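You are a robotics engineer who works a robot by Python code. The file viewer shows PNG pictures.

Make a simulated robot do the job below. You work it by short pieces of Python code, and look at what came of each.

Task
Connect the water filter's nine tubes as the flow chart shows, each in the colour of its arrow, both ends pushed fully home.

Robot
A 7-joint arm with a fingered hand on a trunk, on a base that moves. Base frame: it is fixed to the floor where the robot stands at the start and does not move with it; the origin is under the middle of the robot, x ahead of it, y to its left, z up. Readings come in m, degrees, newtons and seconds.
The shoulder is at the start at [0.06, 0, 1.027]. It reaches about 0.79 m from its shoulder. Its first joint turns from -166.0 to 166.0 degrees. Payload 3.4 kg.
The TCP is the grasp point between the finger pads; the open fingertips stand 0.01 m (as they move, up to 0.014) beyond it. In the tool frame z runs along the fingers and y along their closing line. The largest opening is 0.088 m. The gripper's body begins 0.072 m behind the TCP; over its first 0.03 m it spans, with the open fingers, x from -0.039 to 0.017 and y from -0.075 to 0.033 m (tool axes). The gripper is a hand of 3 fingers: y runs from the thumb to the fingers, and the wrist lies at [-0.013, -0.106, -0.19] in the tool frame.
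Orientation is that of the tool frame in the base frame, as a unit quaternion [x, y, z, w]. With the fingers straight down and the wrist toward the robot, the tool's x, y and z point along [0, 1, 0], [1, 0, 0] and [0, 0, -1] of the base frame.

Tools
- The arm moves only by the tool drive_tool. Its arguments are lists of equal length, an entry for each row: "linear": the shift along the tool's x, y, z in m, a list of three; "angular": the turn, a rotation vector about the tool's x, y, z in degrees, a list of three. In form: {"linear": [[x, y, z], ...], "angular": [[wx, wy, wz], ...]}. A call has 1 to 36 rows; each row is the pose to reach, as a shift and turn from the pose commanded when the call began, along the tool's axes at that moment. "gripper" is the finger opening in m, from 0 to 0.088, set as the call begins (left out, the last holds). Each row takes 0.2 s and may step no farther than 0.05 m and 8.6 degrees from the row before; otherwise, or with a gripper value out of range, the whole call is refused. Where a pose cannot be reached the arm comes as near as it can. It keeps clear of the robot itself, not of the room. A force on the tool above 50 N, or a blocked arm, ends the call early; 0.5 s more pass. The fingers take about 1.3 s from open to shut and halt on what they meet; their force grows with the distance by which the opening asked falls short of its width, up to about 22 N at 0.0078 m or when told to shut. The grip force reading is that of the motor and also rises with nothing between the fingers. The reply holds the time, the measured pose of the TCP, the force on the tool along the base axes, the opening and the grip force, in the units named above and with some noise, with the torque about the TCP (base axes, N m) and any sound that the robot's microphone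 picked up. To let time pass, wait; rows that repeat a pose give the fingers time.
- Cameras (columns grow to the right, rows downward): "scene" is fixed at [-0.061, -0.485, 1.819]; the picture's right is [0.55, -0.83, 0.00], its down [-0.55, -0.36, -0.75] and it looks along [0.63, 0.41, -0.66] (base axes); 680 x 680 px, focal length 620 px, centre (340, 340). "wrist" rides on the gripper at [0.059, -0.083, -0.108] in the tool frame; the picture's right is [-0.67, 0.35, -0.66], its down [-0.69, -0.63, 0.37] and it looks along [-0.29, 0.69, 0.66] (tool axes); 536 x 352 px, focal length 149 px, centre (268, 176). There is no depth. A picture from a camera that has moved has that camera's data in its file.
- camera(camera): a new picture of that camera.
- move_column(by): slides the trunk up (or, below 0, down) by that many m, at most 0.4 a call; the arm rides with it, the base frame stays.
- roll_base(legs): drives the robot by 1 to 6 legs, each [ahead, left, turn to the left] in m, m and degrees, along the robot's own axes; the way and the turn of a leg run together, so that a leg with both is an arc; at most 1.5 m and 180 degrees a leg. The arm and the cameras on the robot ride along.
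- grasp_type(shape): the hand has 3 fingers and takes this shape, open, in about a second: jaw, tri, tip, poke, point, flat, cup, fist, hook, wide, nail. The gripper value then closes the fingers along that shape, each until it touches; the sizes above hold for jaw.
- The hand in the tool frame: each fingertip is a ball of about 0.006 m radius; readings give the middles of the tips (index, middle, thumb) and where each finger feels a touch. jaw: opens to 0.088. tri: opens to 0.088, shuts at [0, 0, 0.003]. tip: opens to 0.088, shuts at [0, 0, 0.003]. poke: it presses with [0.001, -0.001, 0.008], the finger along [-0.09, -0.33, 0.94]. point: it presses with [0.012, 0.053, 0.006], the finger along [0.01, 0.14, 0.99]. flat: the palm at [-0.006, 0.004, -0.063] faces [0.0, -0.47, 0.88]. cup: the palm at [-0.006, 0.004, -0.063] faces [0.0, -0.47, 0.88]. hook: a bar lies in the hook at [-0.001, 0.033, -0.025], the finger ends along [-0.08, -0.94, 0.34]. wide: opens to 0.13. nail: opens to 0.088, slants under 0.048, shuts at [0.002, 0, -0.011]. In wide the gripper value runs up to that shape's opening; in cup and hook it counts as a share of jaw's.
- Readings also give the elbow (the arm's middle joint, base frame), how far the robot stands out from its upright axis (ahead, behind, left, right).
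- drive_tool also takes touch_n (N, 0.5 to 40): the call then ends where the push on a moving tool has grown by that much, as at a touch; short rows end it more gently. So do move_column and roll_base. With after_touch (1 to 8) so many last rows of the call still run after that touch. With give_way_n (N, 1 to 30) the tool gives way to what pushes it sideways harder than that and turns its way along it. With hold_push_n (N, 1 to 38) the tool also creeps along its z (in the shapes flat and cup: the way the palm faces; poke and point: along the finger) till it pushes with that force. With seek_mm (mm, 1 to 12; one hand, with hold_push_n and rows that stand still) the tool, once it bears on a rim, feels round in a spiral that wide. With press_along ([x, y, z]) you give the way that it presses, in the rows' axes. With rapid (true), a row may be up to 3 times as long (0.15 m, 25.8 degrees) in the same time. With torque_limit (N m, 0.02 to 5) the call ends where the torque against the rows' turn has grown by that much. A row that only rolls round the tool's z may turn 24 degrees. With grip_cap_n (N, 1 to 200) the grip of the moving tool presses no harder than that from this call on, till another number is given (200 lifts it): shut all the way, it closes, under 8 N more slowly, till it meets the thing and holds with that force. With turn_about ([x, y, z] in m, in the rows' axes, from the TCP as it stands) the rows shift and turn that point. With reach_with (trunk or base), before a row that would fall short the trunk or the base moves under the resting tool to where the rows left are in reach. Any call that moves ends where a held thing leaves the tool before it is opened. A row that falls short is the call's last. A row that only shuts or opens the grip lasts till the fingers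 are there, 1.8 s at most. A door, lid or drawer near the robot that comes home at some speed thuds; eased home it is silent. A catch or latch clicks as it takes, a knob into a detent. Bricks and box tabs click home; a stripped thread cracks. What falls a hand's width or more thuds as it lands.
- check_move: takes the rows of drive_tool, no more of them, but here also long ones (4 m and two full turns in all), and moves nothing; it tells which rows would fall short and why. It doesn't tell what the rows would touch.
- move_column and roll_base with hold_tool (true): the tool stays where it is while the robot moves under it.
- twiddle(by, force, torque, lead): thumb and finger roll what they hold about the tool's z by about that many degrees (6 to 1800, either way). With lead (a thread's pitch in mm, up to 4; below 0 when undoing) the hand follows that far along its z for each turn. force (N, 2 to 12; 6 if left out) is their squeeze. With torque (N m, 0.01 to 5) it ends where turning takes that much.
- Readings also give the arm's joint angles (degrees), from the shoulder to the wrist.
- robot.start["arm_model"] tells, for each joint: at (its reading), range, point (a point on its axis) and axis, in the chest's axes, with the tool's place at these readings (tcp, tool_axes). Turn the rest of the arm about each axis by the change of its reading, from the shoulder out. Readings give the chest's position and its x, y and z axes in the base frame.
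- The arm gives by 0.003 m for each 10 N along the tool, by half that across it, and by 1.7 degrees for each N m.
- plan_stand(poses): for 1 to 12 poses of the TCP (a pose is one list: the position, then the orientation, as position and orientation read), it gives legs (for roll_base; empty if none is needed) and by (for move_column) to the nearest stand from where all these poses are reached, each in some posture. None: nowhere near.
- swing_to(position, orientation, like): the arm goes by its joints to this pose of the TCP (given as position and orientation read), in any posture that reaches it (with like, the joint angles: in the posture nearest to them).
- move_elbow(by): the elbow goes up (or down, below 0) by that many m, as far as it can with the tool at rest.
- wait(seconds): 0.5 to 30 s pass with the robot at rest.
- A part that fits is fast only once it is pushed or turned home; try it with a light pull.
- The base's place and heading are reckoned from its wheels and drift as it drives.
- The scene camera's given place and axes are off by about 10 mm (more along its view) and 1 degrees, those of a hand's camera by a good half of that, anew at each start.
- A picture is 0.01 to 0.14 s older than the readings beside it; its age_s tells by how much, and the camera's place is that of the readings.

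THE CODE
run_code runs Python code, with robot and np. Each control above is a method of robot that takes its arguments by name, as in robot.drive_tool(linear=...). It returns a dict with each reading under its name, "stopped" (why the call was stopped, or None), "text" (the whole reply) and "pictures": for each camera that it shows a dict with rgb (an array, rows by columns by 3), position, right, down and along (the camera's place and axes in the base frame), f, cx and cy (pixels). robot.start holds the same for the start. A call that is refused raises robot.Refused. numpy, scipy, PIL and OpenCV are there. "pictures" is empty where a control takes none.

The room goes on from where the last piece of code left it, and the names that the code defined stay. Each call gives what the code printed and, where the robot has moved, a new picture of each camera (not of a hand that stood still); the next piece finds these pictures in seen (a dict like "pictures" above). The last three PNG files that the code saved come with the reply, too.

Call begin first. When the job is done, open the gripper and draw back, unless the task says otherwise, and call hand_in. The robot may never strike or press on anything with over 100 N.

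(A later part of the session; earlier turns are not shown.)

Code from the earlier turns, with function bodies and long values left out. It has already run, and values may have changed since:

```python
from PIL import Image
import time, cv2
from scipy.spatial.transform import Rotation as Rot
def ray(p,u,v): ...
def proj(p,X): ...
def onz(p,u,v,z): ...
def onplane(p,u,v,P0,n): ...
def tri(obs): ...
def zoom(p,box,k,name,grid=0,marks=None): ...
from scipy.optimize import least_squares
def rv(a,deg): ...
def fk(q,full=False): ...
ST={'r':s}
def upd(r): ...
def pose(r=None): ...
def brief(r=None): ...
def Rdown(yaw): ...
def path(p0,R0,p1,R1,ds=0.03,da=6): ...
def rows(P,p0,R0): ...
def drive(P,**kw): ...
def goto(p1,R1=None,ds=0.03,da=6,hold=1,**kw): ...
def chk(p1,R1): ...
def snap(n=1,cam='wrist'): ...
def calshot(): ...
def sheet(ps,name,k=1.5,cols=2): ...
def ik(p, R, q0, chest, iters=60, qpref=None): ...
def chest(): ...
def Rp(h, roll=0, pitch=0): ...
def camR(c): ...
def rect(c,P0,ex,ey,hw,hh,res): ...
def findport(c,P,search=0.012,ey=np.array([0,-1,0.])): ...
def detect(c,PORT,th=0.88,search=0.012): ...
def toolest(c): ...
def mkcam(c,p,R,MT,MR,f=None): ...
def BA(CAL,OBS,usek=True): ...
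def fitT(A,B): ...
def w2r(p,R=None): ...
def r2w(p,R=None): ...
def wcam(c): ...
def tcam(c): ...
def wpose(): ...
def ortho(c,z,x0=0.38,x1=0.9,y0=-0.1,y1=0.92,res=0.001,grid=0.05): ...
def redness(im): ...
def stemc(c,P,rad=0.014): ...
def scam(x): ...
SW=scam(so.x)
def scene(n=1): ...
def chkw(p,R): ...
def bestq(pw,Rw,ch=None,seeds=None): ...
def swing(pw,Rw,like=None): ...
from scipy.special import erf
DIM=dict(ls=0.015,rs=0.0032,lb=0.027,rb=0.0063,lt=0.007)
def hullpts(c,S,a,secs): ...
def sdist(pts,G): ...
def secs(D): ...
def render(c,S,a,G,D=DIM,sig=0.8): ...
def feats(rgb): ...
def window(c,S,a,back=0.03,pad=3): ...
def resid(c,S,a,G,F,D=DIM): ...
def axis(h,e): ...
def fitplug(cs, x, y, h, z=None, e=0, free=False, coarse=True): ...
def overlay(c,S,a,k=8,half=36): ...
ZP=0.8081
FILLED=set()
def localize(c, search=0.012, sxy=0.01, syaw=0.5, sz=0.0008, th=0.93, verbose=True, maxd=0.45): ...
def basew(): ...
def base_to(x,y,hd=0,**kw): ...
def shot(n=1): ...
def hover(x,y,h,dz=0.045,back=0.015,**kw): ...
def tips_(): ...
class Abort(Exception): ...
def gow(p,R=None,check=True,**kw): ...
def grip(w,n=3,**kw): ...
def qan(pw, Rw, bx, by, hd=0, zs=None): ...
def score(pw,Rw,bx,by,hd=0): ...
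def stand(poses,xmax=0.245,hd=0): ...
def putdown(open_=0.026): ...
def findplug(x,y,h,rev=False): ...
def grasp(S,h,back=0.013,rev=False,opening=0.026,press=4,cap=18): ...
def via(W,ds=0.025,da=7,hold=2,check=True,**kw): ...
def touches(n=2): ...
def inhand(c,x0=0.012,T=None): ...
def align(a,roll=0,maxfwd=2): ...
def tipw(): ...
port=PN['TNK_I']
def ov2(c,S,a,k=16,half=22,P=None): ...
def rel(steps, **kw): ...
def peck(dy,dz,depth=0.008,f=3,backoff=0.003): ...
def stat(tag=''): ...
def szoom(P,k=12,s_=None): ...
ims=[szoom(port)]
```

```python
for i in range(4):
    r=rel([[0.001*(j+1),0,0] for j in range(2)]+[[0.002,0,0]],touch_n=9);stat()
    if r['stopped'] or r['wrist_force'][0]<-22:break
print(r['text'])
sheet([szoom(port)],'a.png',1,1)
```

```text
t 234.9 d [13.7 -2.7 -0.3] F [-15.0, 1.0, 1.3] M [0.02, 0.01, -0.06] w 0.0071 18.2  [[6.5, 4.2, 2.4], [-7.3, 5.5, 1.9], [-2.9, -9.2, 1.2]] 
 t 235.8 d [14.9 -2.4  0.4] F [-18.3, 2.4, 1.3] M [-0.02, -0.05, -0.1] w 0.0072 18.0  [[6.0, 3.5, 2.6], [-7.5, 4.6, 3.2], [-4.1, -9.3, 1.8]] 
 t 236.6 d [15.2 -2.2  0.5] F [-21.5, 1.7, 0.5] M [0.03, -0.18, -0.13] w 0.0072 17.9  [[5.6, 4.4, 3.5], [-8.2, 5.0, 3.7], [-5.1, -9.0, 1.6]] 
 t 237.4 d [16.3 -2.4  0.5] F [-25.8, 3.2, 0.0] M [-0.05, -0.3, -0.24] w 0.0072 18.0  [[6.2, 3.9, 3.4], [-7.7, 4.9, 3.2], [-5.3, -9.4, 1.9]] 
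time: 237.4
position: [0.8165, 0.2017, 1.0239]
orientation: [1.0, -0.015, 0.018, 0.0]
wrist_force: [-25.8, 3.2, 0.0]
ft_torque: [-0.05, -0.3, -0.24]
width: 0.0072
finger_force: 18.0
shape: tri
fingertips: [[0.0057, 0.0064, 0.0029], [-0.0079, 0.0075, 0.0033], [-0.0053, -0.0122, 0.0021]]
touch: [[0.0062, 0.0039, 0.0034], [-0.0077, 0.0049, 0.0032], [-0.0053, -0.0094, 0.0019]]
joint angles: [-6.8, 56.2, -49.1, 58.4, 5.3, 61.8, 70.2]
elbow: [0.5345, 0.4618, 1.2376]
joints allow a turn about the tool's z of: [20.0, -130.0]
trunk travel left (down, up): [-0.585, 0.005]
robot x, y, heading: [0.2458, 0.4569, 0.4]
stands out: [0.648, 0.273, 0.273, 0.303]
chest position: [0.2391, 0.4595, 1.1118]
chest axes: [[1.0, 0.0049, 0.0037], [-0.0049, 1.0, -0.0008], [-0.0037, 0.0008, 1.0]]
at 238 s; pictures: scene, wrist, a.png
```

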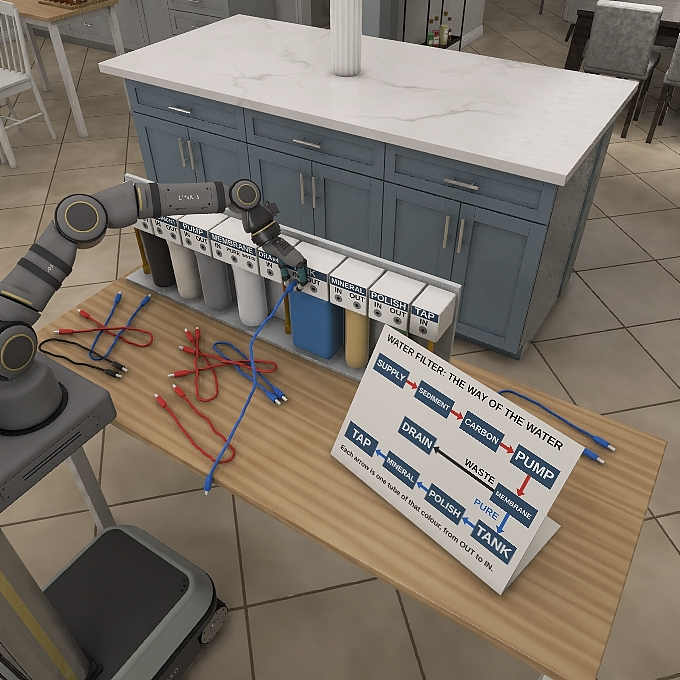

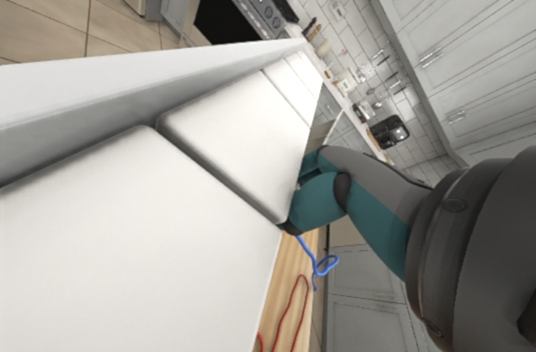

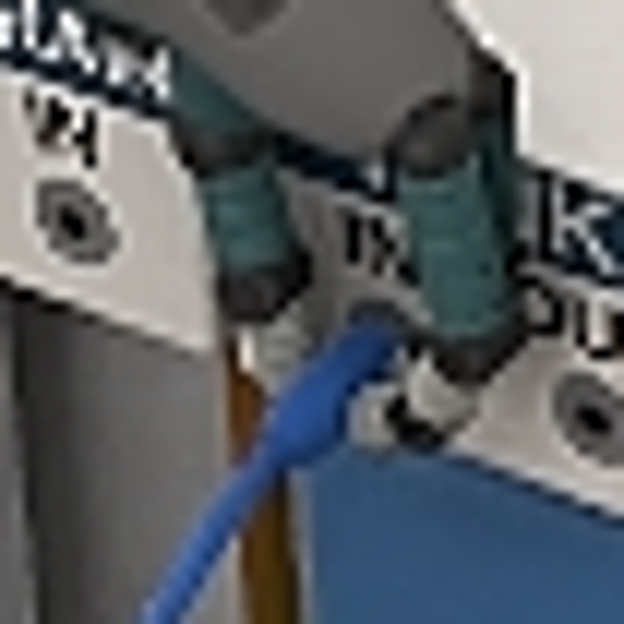

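```python
def unload(target=1.5):
    for i in range(8):
        F=-ST['r']['wrist_force'][0]
        if F<target+1:break
        d=max(0.001,(F-target)*0.00035);rel([[-d,0,0]]*2);stat('unload')
unload()
grip(0.026,3);stat('open')
p,R=wpose()
via([(p+[-0.004,0,0.025],R,0.01),(p+[-0.06,0,0.04],R),([0.70,0.2,1.04],Rp(20,0,10))])
c=shot(3);localize(c);c=wcam(c)
def depthov(c,P,depth=0.0154,k=12,half=26):
    return ov2(c,P+[depth-DIM['ls'],0,0],np.array([1.,0,0]),k,half)
sheet([depthov(c,port,0.010),szoom(port)],'a.png',1,2)
```

```text
unload t 240.5 d [14.6 -1.7 -0. ] F [-8.6, -0.1, 1.3] M [0.01, -0.05, -0.08] w 0.0072 17.6  [[6.5, 4.5, 2.6], [-8.3, 4.8, 2.9], [-3.9, -8.8, 2.2]] 
unload t 241.2 d [14.2 -1.2 -0.3] F [-1.5, 0.0, 2.0] M [-0.02, 0.02, -0.01] w 0.0076 17.8  [[6.1, 5.3, 2.2], [-7.3, 4.3, 3.1], [-3.9, -8.3, 2.1]] 
open t 243.5 d [14.7 -1.4 -0.9] F [-1.4, 0.8, 0.5] M [0.02, -0.06, -0.04] w 0.0226 1.8  [[15.5, 31.6, -30.5], [0.0, 0.0, 0.0], [0.2, -9.3, 2.2]] 
loc ['DRAIN', 'TNK_O', 'MIN_I', 'MIN_O', 'POL_I', 'POL_O'] d(mm,deg) [-0.37  0.13 -0.36 -0.02] rms 0.15 WT 0.73 [ 0.0053 -0.0062  0.0001]
at 247 s; pictures: scene, wrist, a.png
```

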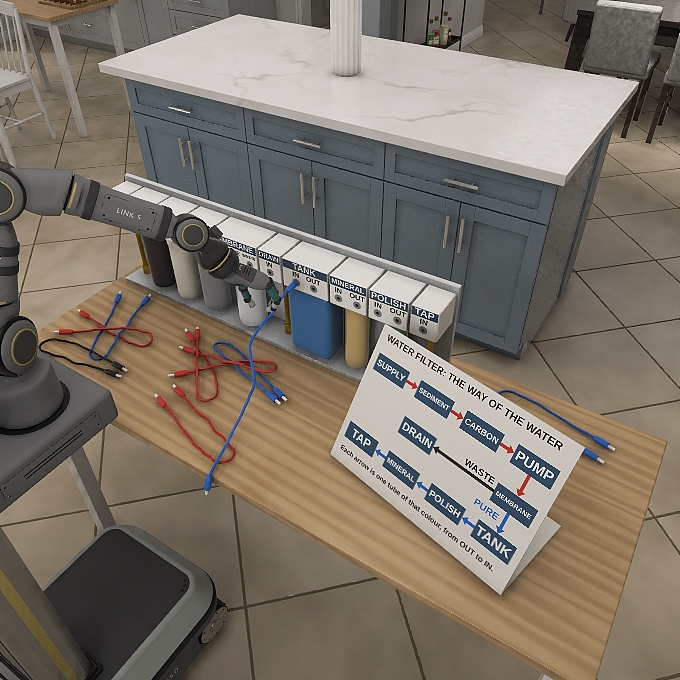

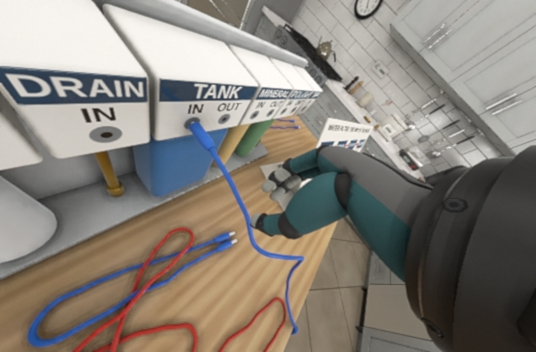

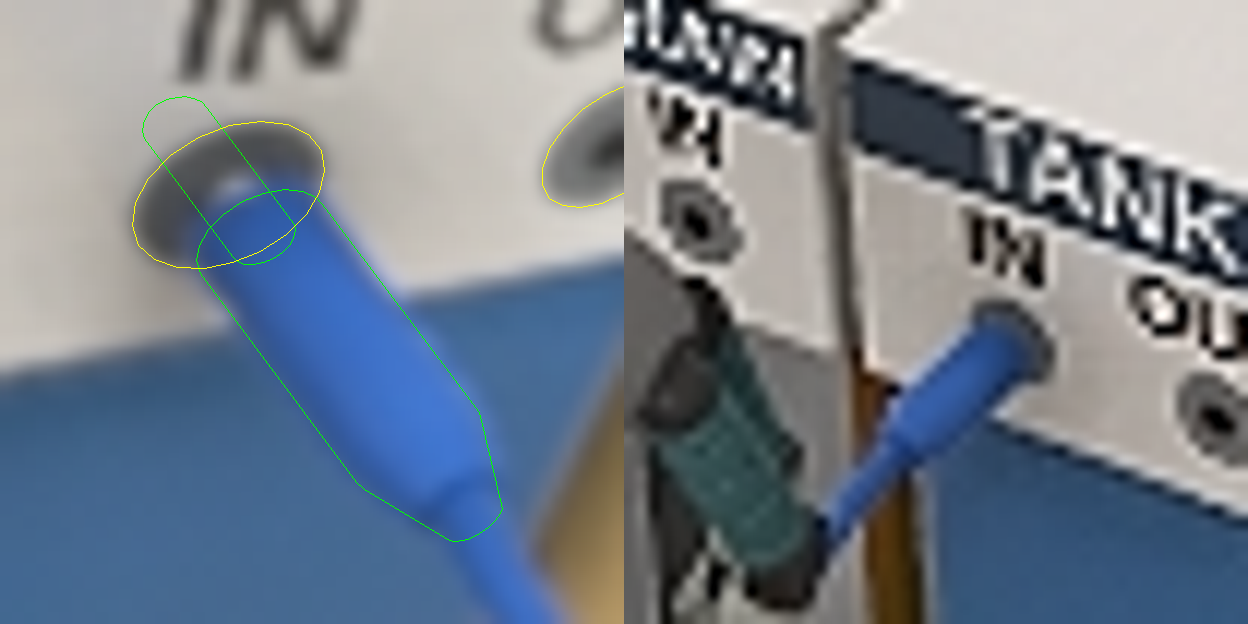

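```python
FILLED.add('TNK_I')
def fitdepth(c,P,d0=0.012):
    a=np.array([1.,0,0]);v=np.array([(d0-DIM['ls'])*1000,0,0.])
    def mk(w):return P+np.array([w[0],w[1],w[2]])/1000
    for it in range(2):
        S=mk(v);pts=hullpts(c,S,a,[(0.004,DIM['rb']),(-0.016,DIM['rb'])])
        lo=np.floor(pts.min(0)-4).astype(int);hi=np.ceil(pts.max(0)+4).astype(int)
        vv,uu=np.mgrid[lo[1]:hi[1],lo[0]:hi[0]];G=np.c_[uu.ravel(),vv.ravel()]+0.5;k=sdist(pts,G)<2.5;G=G[k]
        F=feats(c['rgb'][vv.ravel()[k],uu.ravel()[k]])
        def fun(w):
            mb=0.5-0.5*erf(sdist(hullpts(c,mk(w),a,secs(DIM)[1]),G)/0.8/1.414);A=np.c_[mb,1-mb]
            co=np.linalg.lstsq(A,F,rcond=None)[0];return np.r_[(F-A@co).ravel()/25,w[1]/0.5,w[2]/0.3]
        v=least_squares(fun,v,loss='soft_l1').x
    print('gap mm %.1f  (dy %.1f dz %.1f)'%(-v[0],v[1],v[2]));return -v[0]/1000,ov2(c,mk(v),a,12,26)
g,im=fitdepth(c,port);ims=[im]
gow([0.72,0.2,1.07],Rp(10,0,20))
upd(robot.grasp_type(shape='tip'));grip(0.022);tips_()
RP=Rp(0,0,25)
gow(port+[-0.042,0,0.035],RP);c=shot(3);brief();localize(c);c=wcam(c)
g,im=fitdepth(c,port);ims.append(im);sheet(ims,'a.png',1,2)
```

```text
gap mm 4.9  (dy -0.2 dz 0.1)
tips [[-0.1, 16.9, 3.9], [-6.6, -2.6, -39.9], [0.1, -16.9, 2.9]] touch None
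t 252.4 p [0.7867 0.2046 1.0574] F [-0.4, 0.2, 0.2] w 0.0192 ff 0.1 q [-23.5, 33.9, -57.9, 96.6, 3.2, 27.7, 75.7] base [0.2459, 0.4569, 0.4] stop None
localize: too few 1
gap mm 4.4  (dy -1.2 dz 0.1)
at 252 s; pictures: scene, wrist, a.png
```

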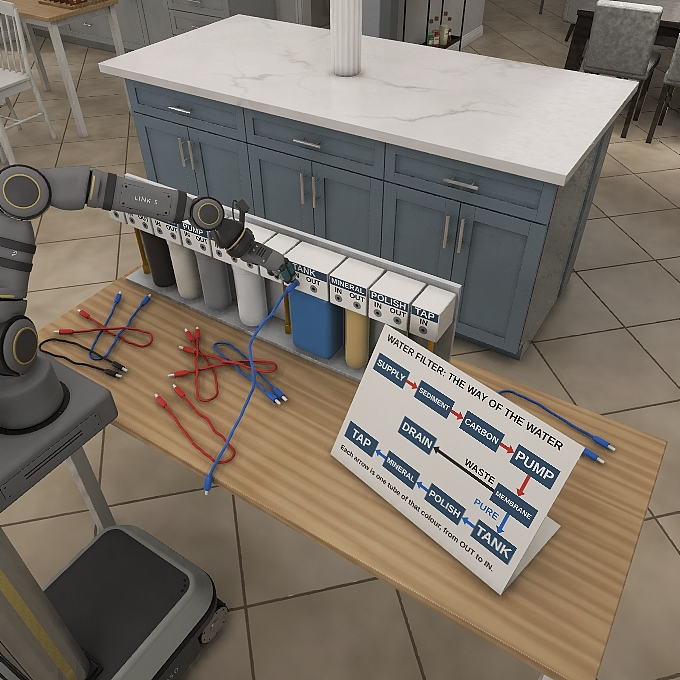

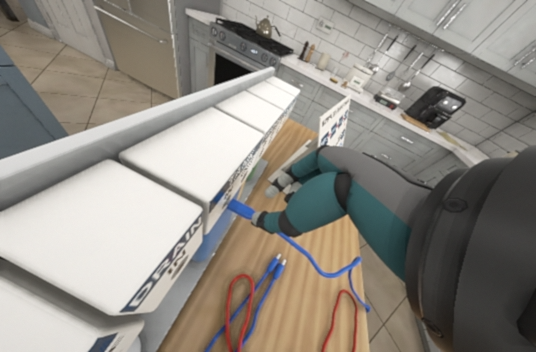

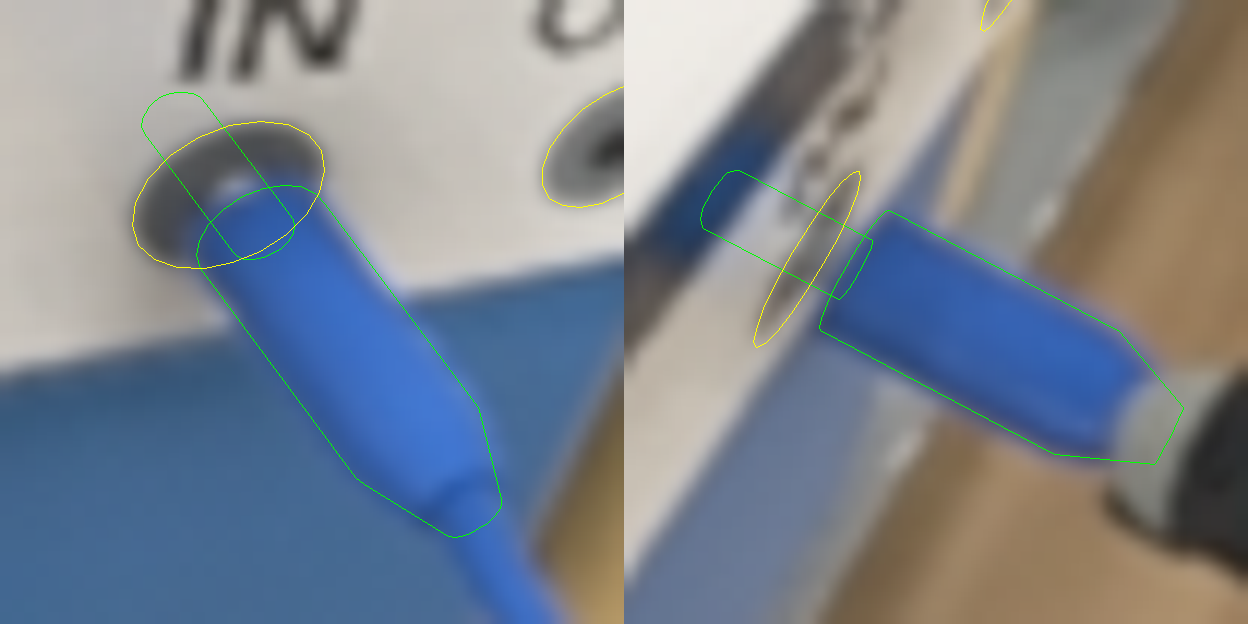

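```python
RP=Rp(0,0,15)
HT=np.zeros(3)
via([(port+[-0.046,0,0.02],RP),(port+[-0.046,0,0.0005],RP,0.006)],hold=3);stat('down')
grip(0.001,3,grip_cap_n=22);stat('shut');tips_()
for i in range(12):
    r=rel([[0.0015,0,0],[0.003,0,0],[0.003,0,0]],touch_n=12);stat()
    if r['stopped'] or r['wrist_force'][0]<-24 or r.get('heard'):break
sheet([szoom(port)],'a.png',1,1)
```

```text
down t 254.3 d [-45.6   2.5   0.5] F [0.3, -0.3, 0.4] M [-0.01, 0.01, 0.0] w 0.0192 0.1  [[0, 0, 0], [0, 0, 0], [0, 0, 0]] 
shut t 256.2 d [-45.2   2.2   0.7] F [0.1, -1.8, 2.6] M [0.0, -0.01, -0.02] w 0.0 22.1  [[0, 0, 0], [0, 0, 0], [0, 0, 0]] 
tips [[0.5, 7.1, 4.3], [-7.8, -3.4, -46.2], [0.5, -6.9, 3.8]] touch None
 t 256.9 d [-45.7   1.6   0.9] F [-5.4, -1.2, 2.4] M [-0.02, 0.0, -0.01] w 0.0 21.7  [[0, 0, 0], [0, 0, 0], [0, 0, 0]] 
 t 257.7 d [-43.8   0.7   0.8] F [-10.7, -1.4, 2.2] M [0.0, 0.04, -0.03] w 0.0 21.7  [[6.0, 5.7, 5.4], [0.0, 0.0, 0.0], [0.0, 0.0, 0.0]] 
 t 258.5 d [-44.    1.8   1.5] F [-14.4, -1.0, 2.5] M [0.01, 0.06, 0.0] w 0.0 22.0  [[4.8, 5.0, 5.5], [0.0, 0.0, 0.0], [0.0, 0.0, 0.0]] 
 t 259.5 d [-42.5   1.6  -0.3] F [-19.3, 0.6, 2.1] M [0.02, 0.13, -0.02] w 0.0 21.9  [[4.1, 5.0, 6.6], [0.0, 0.0, 0.0], [4.2, -3.2, 3.8]] 
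 t 260.4 d [-39.   -0.4  -0.1] F [-17.8, -1.3, 0.6] M [0.02, 0.1, -0.01] w 0.0 21.8  [[4.6, 5.3, 6.2], [0.0, 0.0, 0.0], [4.2, -4.3, 3.8]] snap
at 261 s; pictures: scene, wrist, a.png
```

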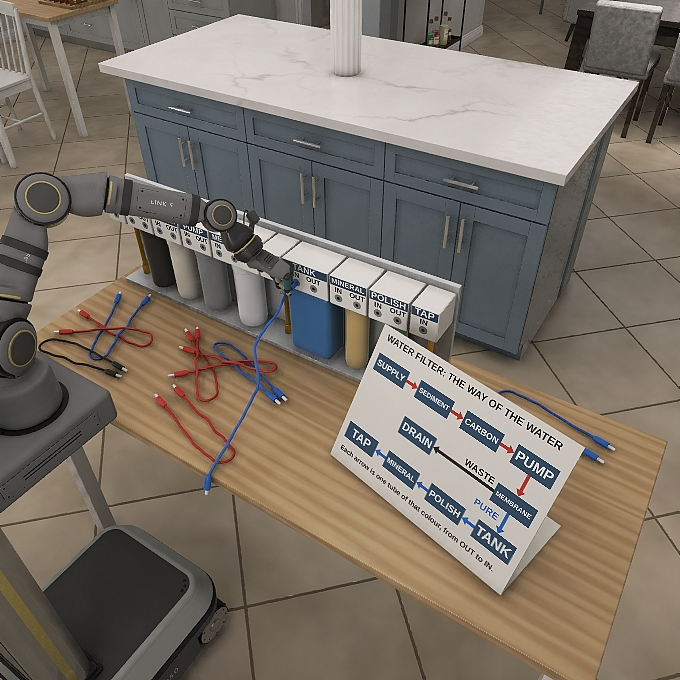

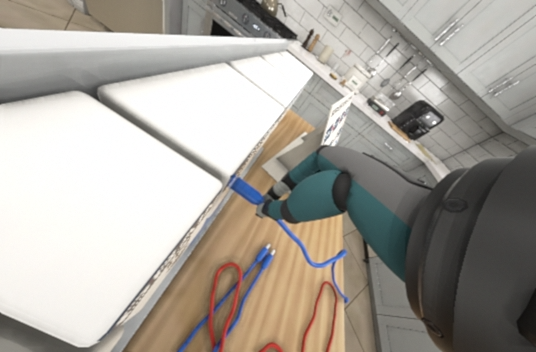

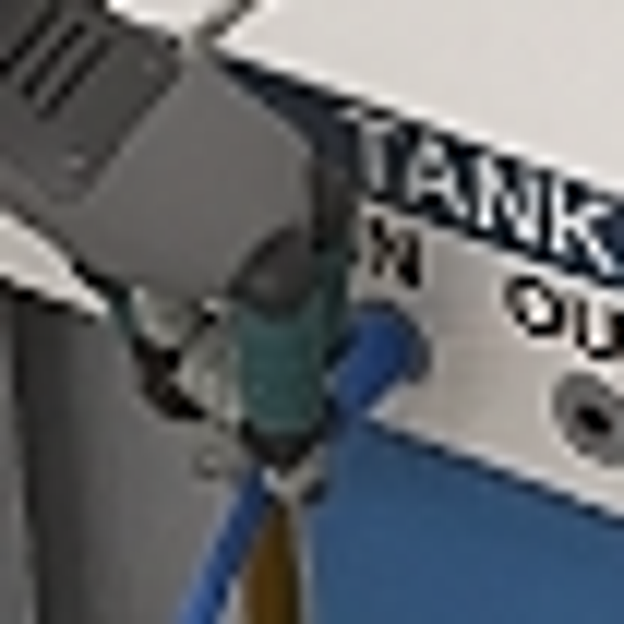

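```python
r=rel([[0.0015,0,0],[0.003,0,0],[0.003,0,0]],touch_n=12);stat()
unload(3)
grip(0.022,2);stat('open')
via([(port+[-0.046,0,0.02],RP,0.01),(port+[-0.045,0,0.04],Rp(0,0,25))])
c=wcam(shot(3));g,im=fitdepth(c,port,0.015);ims=[im]
gow([0.70,0.22,1.08],Rp(20,0,15))
c=shot(3);localize(c);c=wcam(c);g,im=fitdepth(c,port,0.015);ims.append(im)
sheet(ims,'a.png',1,2)
Image.fromarray(ortho(scene(),ZP,0.3,0.9,-0.1,0.9,0.0008)).save('b.png')
```

```text
t 262.0 d [-37.3   0.    0.7] F [-23.6, 0.1, 0.9] M [-0.03, 0.16, -0.04] w 0.0 21.9  [[3.7, 4.4, 6.4], [0.0, 0.0, 0.0], [4.2, -4.4, 3.9]] 
unload t 262.8 d [-38.1  -0.1  -0.3] F [-10.8, -1.0, 2.7] M [-0.04, 0.02, -0.03] w 0.0 21.5  [[5.2, 4.4, 5.8], [0.0, 0.0, 0.0], [0.0, 0.0, 0.0]] 
unload t 263.5 d [-41.2   0.3  -0.5] F [-8.0, -2.0, 1.9] M [0.02, 0.04, 0.01] w 0.0 22.5  [[0, 0, 0], [0, 0, 0], [0, 0, 0]] 
unload t 264.2 d [-41.    1.5  -0.4] F [-3.8, -1.2, 1.4] M [-0.01, 0.01, -0.07] w 0.0 21.6  [[0, 0, 0], [0, 0, 0], [0, 0, 0]] 
open t 265.9 d [-41.1   1.8  -0.2] F [-0.2, 0.6, -0.4] M [0.0, 0.0, -0.01] w 0.0228 0.0  [[0, 0, 0], [0, 0, 0], [0, 0, 0]] 
gap mm 0.9  (dy -0.0 dz 0.0)
loc ['WASTE', 'DRAIN', 'TNK_O', 'MIN_I', 'MIN_O', 'POL_I', 'POL_O'] d(mm,deg) [-0.49 -0.37  0.45 -0.03] rms 0.4 WT 0.71 [ 0.0048 -0.0062  0.0005]
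gap mm 0.9  (dy 0.5 dz -0.0)
at 270 s; pictures: scene, wrist, a.png, b.png
```

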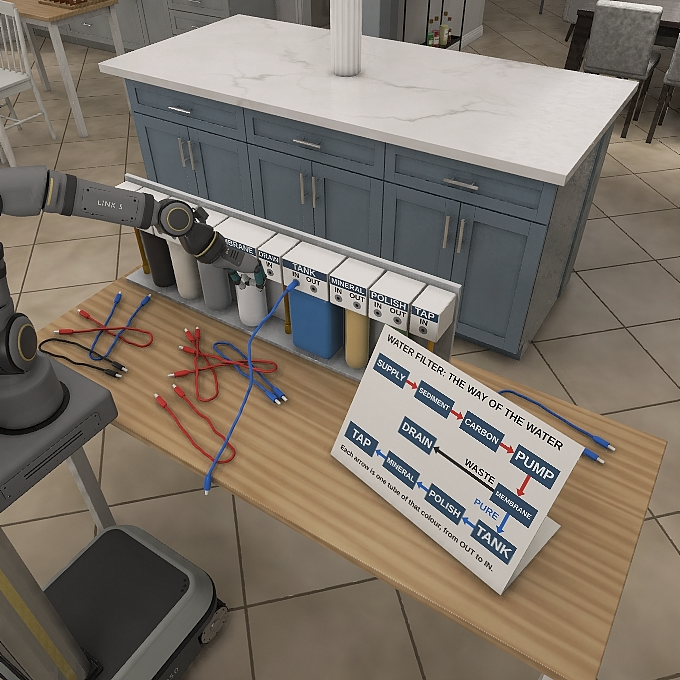

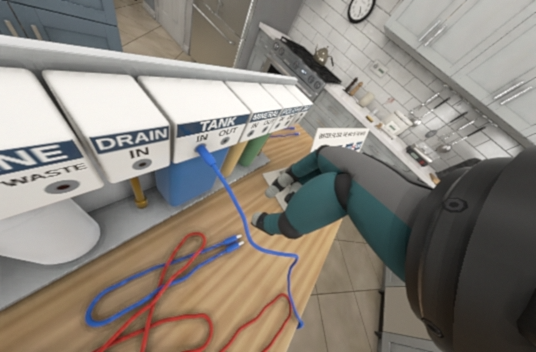

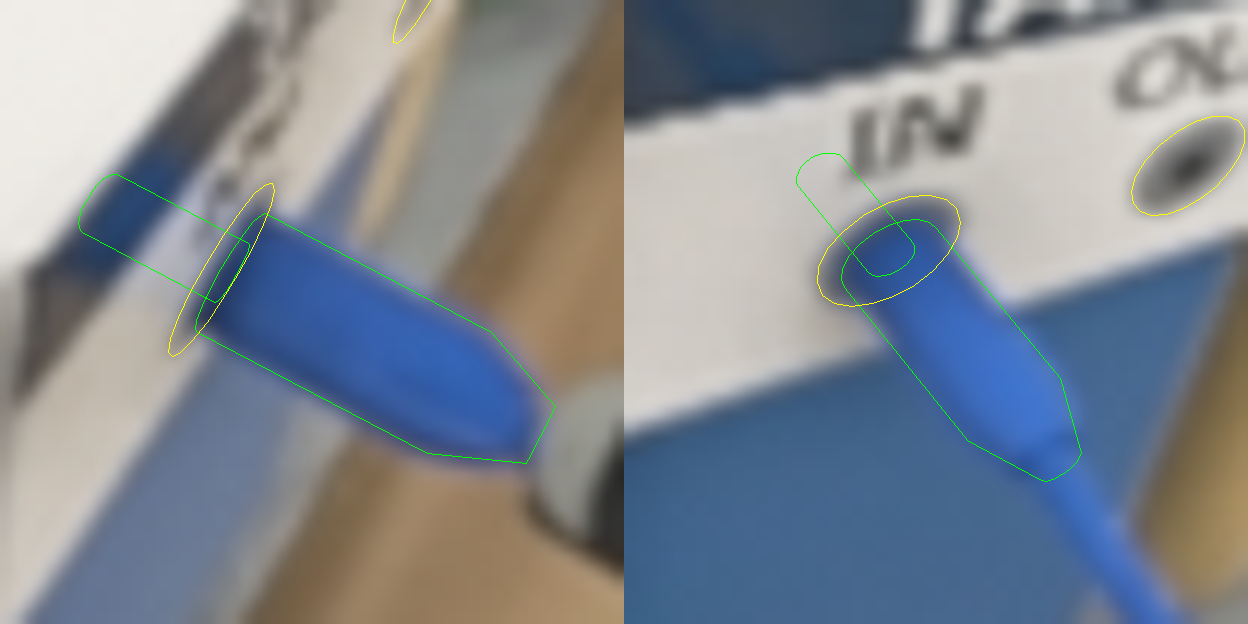

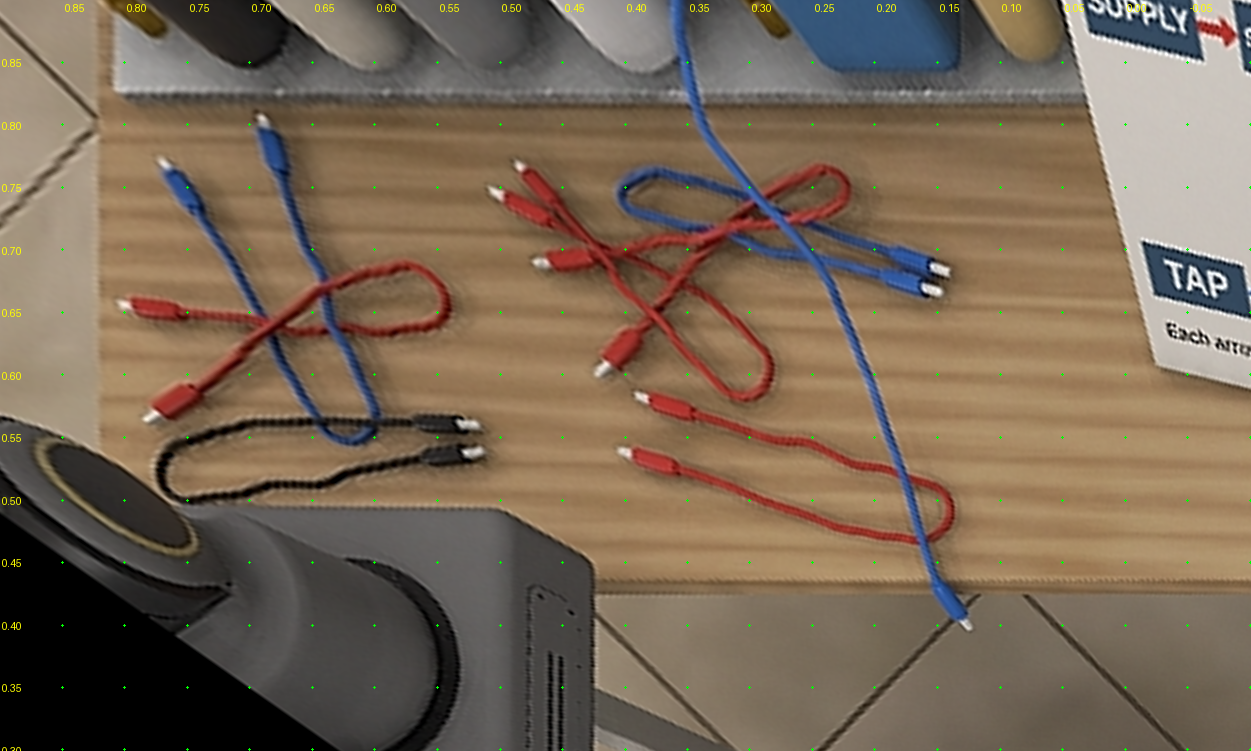

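```python
# track the commanded pose to cut reading noise
def drive(P,**kw):
    p0,R0=cmdpose();out=None
    for i in range(0,len(P),36):
        seg=P[i:i+36];l,a=rows(seg,p0,R0)
        out=upd(robot.drive_tool(linear=l,angular=a,**kw))
        if out['stopped']:
            if 'as much as was asked' not in out['stopped']:print('STOPPED:',out['stopped'])
            return out
        p0,R0=seg[-1];pm,Rm=pose()
        if np.linalg.norm(pm-p0)>0.008 or np.degrees(Rot.from_matrix(Rm.T@R0).magnitude())>3:
            print('OFF TARGET',pm-p0,np.degrees(Rot.from_matrix(Rm.T@R0).magnitude()));out['stopped']='off target';return out
    if len(P)>1 and np.allclose(P[-1][0],P[-2][0]) and np.linalg.norm(out['wrist_force'])<3:
        ST['cmd']=(0.65*p0+0.35*pm,Rot.from_matrix([R0,Rm]).mean().as_matrix())
    return out
def upd(r,keep=False):
    ST['r']=r
    if not keep:ST['cmd']=None
    return r
def cmdpose(): return ST.get('cmd') or pose()
def goto(p1,R1=None,ds=0.03,da=6,hold=2,**kw):
    p0,R0=cmdpose()
    if R1 is None:R1=R0
    P=path(p0,R0,np.array(p1,float),R1,ds,da);P+=[P[-1]]*hold
    return drive(P,**kw)
def shot(n=1):
    upd(robot.wait(seconds=0.5),True);return snap(n)
def grip(w,n=3,**kw):
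    return upd(robot.drive_tool(linear=[[0,0,0]]*n,angular=[[0,0,0]]*n,gripper=w,**kw),True)
def touches(n=2):
    L=[ST['r'].get('touch')]
    for i in range(n):L.append(upd(robot.drive_tool(linear=[[0,0,0]],angular=[[0,0,0]]),True).get('touch'))
    L=[t for t in L if t and all(x is not None for x in t)]
    return np.mean(L,0)*1000 if L else None
def shape(sh,w=0.026):
    upd(robot.grasp_type(shape=sh),True);grip(w,2)
gow([0.68,0.38,1.1],Rp(60))
shape('tri')
base_to(0.08,0.02)
gow([0.56,0.05,1.05],Rp(110));c=shot();localize(c);brief()
swing([0.5,0.1,0.98],Rp(170));c1=wcam(shot(2));brief()
gow([0.47,0.16,0.9],Rp(205));c2=wcam(shot(2));brief()
sheet([c1,c2],'a.png',1.5,2)
```

```text
base [ 0.082  0.027 -0.207] None
loc ['DRAIN', 'TNK_O', 'MIN_I'] d(mm,deg) [1.76 6.84 0.02 0.22] rms 0.36 WT 0.92 [ 0.0072 -0.0024  0.0005]
t 280.5 p [0.5635 0.0499 1.051 ] F [0.2, 0.5, 0.8] w 0.0248 ff 0.1 q [-93.1, -29.5, -86.0, 119.7, -34.5, 29.4, 3.4] base [0.0863, 0.0223, 0.5] stop None
t 284.1 p [0.5053 0.1056 0.9805] F [0.3, -0.2, -0.5] w 0.0249 ff 0.1 q [13.5, 15.7, 9.1, 116.7, 44.3, 53.9, -113.9] base [0.0863, 0.0223, 0.5] stop None
t 286.3 p [0.4755 0.1645 0.9005] F [-0.4, -0.3, 0.2] w 0.0249 ff 0.1 q [6.7, 33.4, 14.9, 109.3, 32.9, 55.9, -131.7] base [0.0863, 0.0223, 0.5] stop None
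at 286 s; pictures: scene, wrist, a.png
```

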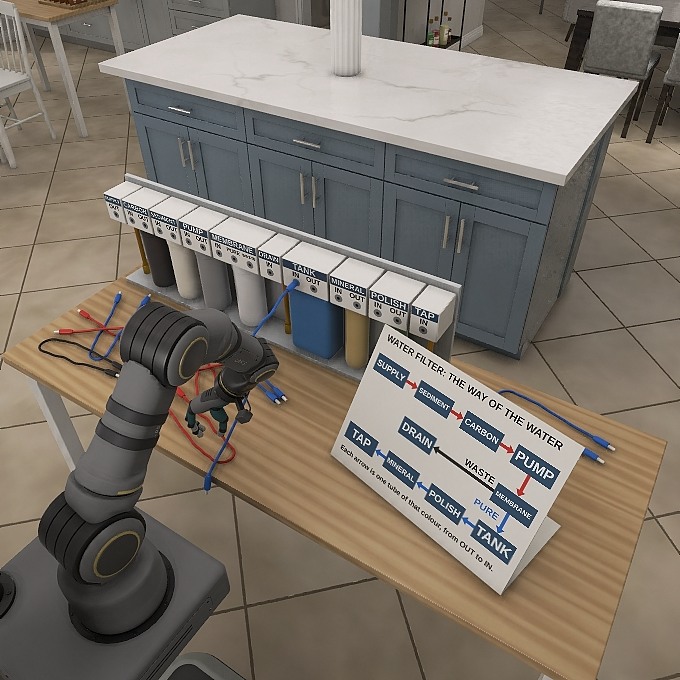

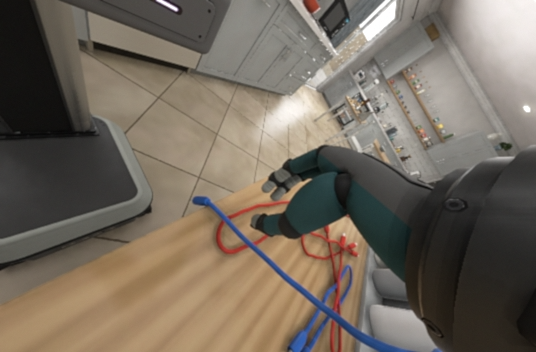

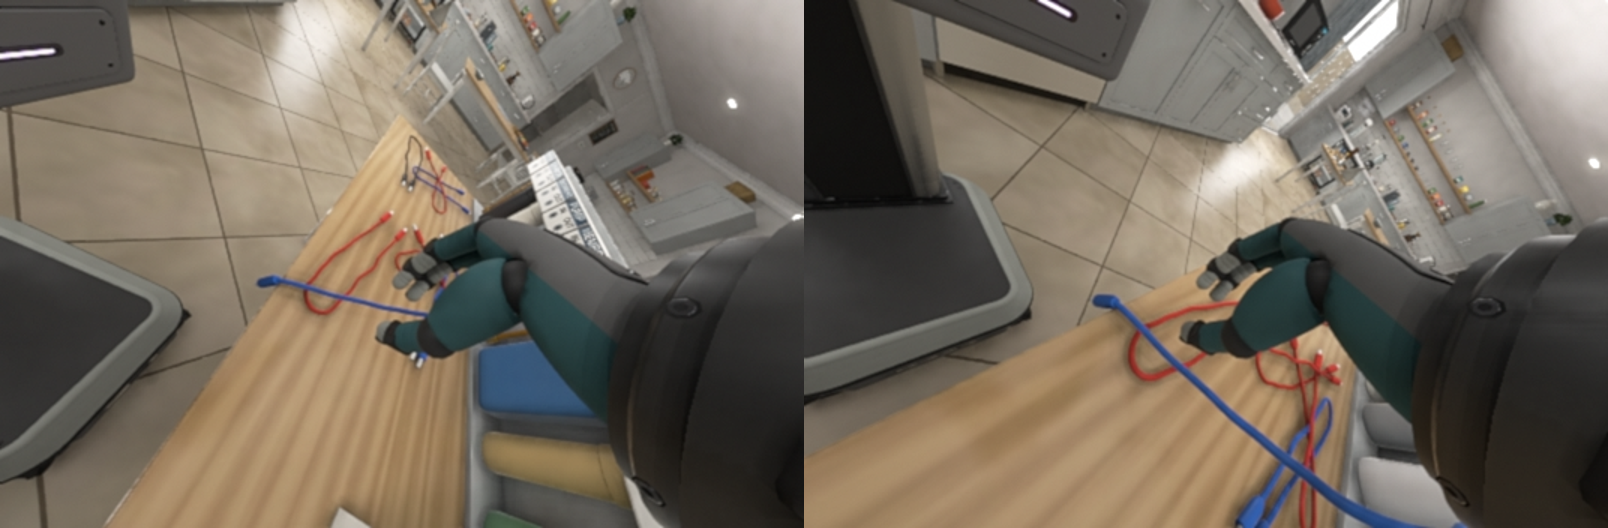

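```python
sc=scene(3)
Xr,rs=tri([(c1,184.5,187.3),(c2,207,201),(sc,209.5,476)]);print(Xr,np.round(rs,1))
Xs,rs=tri([(c1,174,188.5),(c2,196.5,200),(sc,207.3,489)]);print(Xs,np.round(rs,1))
a=(Xs-Xr)/np.linalg.norm(Xs-Xr);h=np.degrees(np.arctan2(a[1],a[0]));e=np.degrees(np.arcsin(a[2]));print(h,e)
S,h,e,rm=fitplug([c1,c2,sc],Xs[0],Xs[1],h,Xs[2],e,free=True);print(S,h,e,rm)
sheet([overlay(cc,S,axis(h,e),10,26) for cc in (c1,c2,sc)],'a.png',1,3)
```

```text
[0.4364 0.1519 0.8037] [[-0.1 -0.3]
 [-0.5  0.6]
 [-0.2 -0.2]]
[0.4249 0.1535 0.7721] [[ 0.5 -0. ]
 [-0.5 -0.1]
 [-0.1  0. ]]
172.2060536653331 -69.83511387957944
[0.4253 0.155  0.7717] 191.43232791756537 -57.83381059194857 1.0353138399772324
at 286 s; pictures: a.png
```

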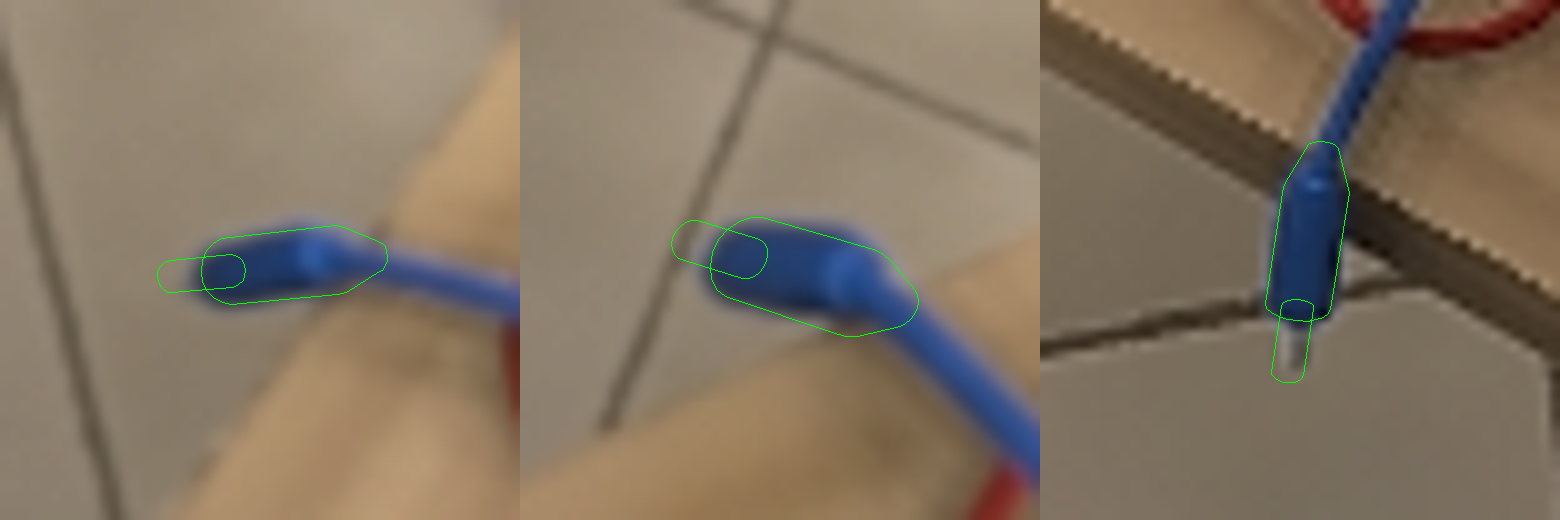

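```python
def colmask(rgb,col):
    f=rgb.astype(np.float32)+4
    if col=='b':return np.clip((f[...,2]/(f[...,0]+f[...,1])-0.65)/0.5,0,1)
    if col=='r':return np.clip((f[...,0]/(f[...,1]+f[...,2])-1.1)/0.8,0,1)
    return np.clip((95-f.max(-1))/45,0,1)*(f.max(-1)>5)
def cross(cams,col,P0,n,hw=0.04,hh=0.04):
    n=np.array(n,float);ex=np.cross([0,0,1],n);ex/=np.linalg.norm(ex);ey=np.cross(n,ex);res=0.0005
    M=np.prod([cv2.GaussianBlur(colmask(rect(c,P0,ex,ey,hw,hh,res),col),(0,0),2)+0.02 for c in cams],0)
    j,i=np.unravel_index(M.argmax(),M.shape)
    return np.array(P0)+ex*(i*res-hw)+ey*(j*res-hh),float(M.max())**(1/len(cams))
for x in (0.45,0.47,0.49,0.51,0.53,0.56,0.6):
    print(cross([c1,c2,sc],'b',[x,0.16,0.85],[1,0,0],0.05,0.06))
```

```text
(array([0.45  , 0.1515, 0.8175]), 0.63064971320642)
(array([0.47  , 0.159 , 0.8155]), 0.6232221049309059)
(array([0.49  , 0.1575, 0.8295]), 0.5434924880242449)
(array([0.51  , 0.16  , 0.8385]), 0.5551641516921618)
(array([0.53  , 0.1655, 0.8425]), 0.5399930644169313)
(array([0.56 , 0.147, 0.91 ]), 0.4590931253551771)
(array([0.6   , 0.178 , 0.8745]), 0.3547795498966458)
at 286 s; pictures: none, as the robot has not moved
```

```python
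shape('jaw',0.028)
gow([0.505,0.16,0.88],Rp(188));gow([0.505,0.16,0.824],Rp(188),ds=0.01)
c=shot();grip(0.0,3,grip_cap_n=7);brief();tips_();cc=snap()
via([([0.505,0.16,0.88],Rp(188),0.012),([0.56,0.16,0.89],Rp(150),0.015)]);brief();tips_()
sheet([np.array(zoom(x,(190,130,330,270),4,None)) for x in (c,cc,snap())],'a.png',1,3)
```

```text
t 294.3 p [0.5103 0.1658 0.8243] F [0.6, 0.4, -0.2] w 0.0 ff 7.5 q [8.8, 47.2, 15.3, 104.8, 41.4, 41.2, -131.0] base [0.0863, 0.0223, 0.5] stop None
tips [[4.5, 2.6, 3.1], [-9.8, 1.9, 3.1], [-0.7, -2.3, 1.7]] touch None
t 297.1 p [0.5641 0.1664 0.8898] F [0.5, 0.2, 0.5] w 0.0 ff 7.3 q [8.7, 33.9, 16.2, 111.3, 57.3, 25.8, -107.7] base [0.0863, 0.0223, 0.5] stop None
tips [[4.5, 2.6, 3.1], [-9.8, 1.9, 3.1], [-0.7, -2.3, 1.7]] touch None
at 297 s; pictures: scene, wrist, a.png
```

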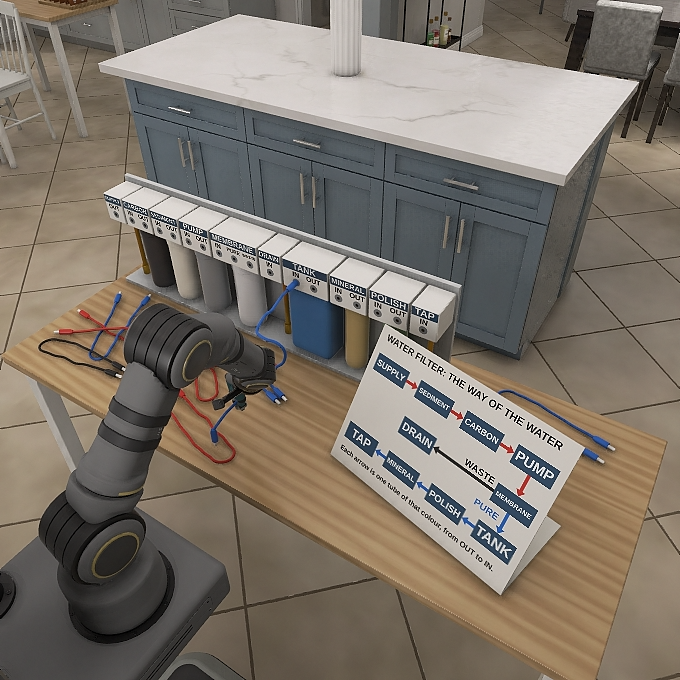

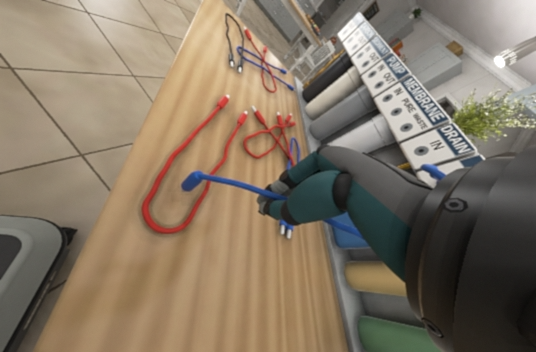

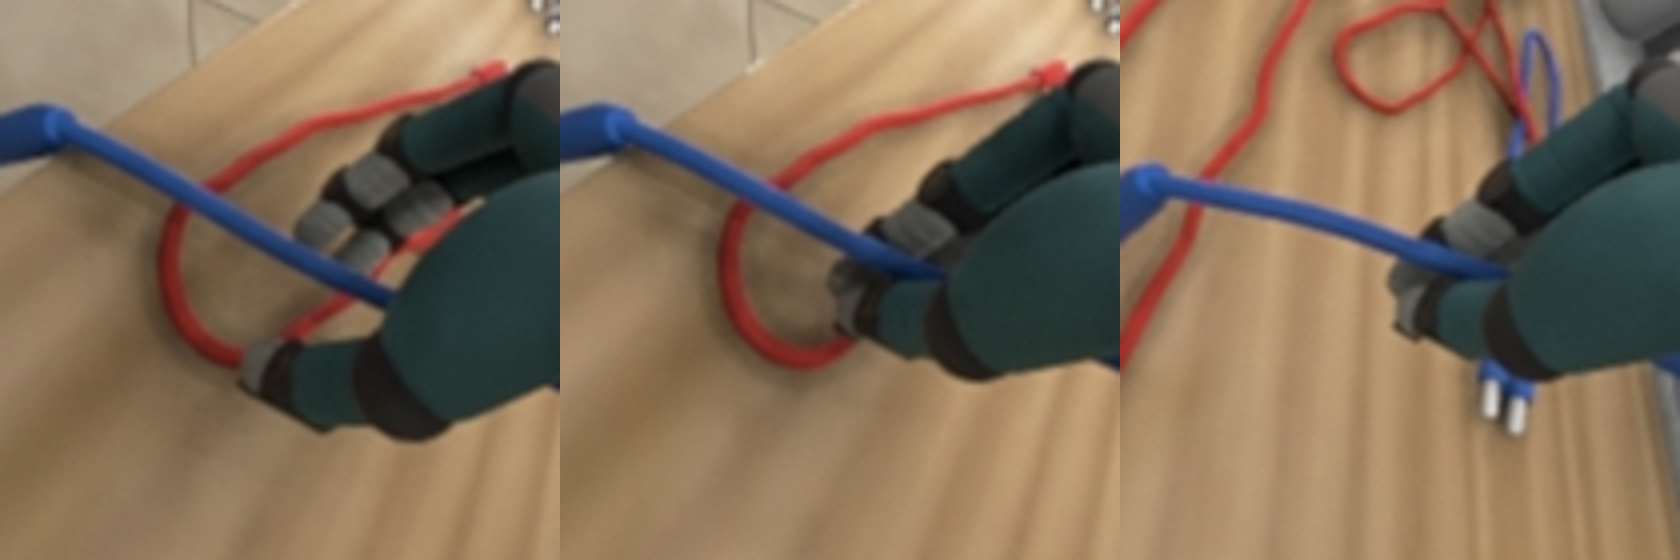

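```python
via([([0.59,0.21,0.885],Rp(105),0.015),([0.595,0.19,0.855],Rp(105),0.01),([0.605,0.14,0.82],Rp(105),0.01)]);brief()
c=snap()
grip(0.028,3)
via([([0.60,0.15,0.87],Rp(105),0.012),([0.59,0.19,0.92],Rp(105))])
c1=shot(2);localize(c1);c1=wcam(c1);brief()
sheet([c],'a.png',1.5,1)
Image.fromarray(ortho(c1,ZP,0.42,0.8,0.0,0.5,0.0006)).save('b.png')
```

```text
t 302.5 p [0.6112 0.1473 0.8209] F [-0.6, 0.1, 0.0] w 0.0 ff 7.2 q [21.9, 53.1, 37.9, 109.8, 50.3, -21.6, -76.2] base [0.0863, 0.0223, 0.5] stop None
loc ['WASTE', 'DRAIN', 'MIN_I'] d(mm,deg) [-0.09  0.   -0.61  0.18] rms 0.27 WT 1.1 [ 0.0079 -0.005  -0.0001]
t 307.0 p [0.594  0.1981 0.9183] F [0.2, 0.3, -0.7] w 0.0265 ff 0.2 q [13.5, 33.1, 37.9, 113.6, 90.2, -17.9, -99.2] base [0.0863, 0.0223, 0.5] stop None
at 307 s; pictures: scene, wrist, a.png, b.png
```

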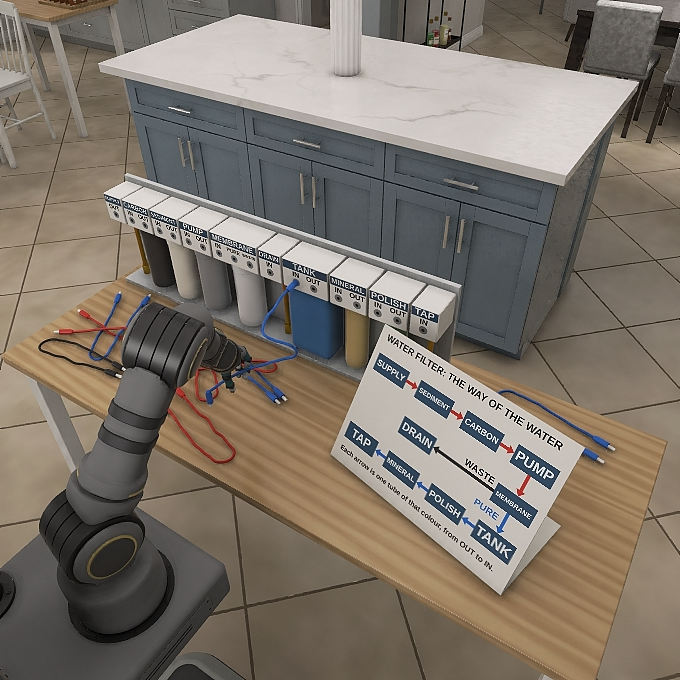

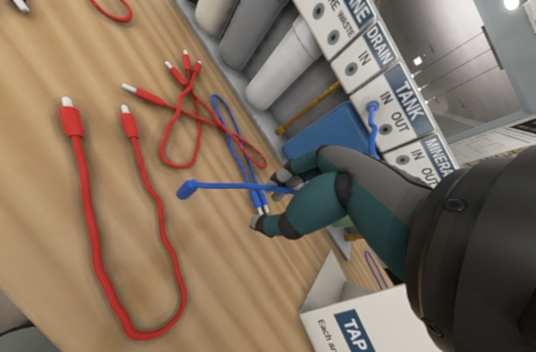

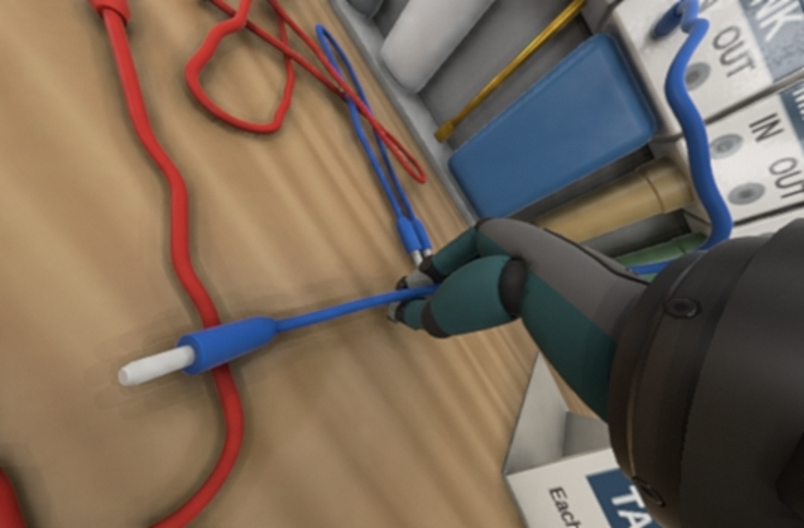

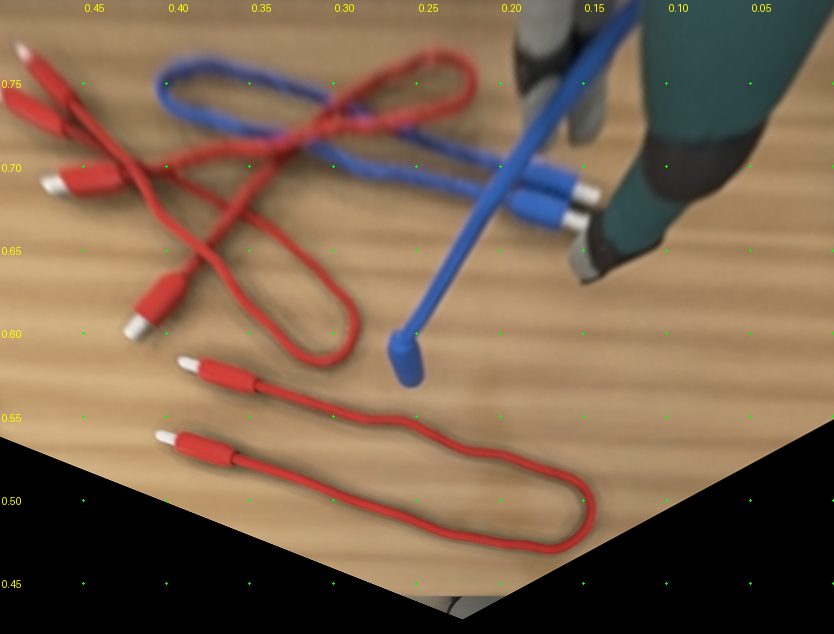

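```python
via([([0.60,0.18,0.87],Rp(105),0.012),([0.605,0.13,0.83],Rp(105),0.01)])
c=snap()
grip(0.07,4);c2=snap()
sheet([c,c2],'a.png',1.5,2)
```

```text
at 313 s; pictures: scene, wrist, a.png
```

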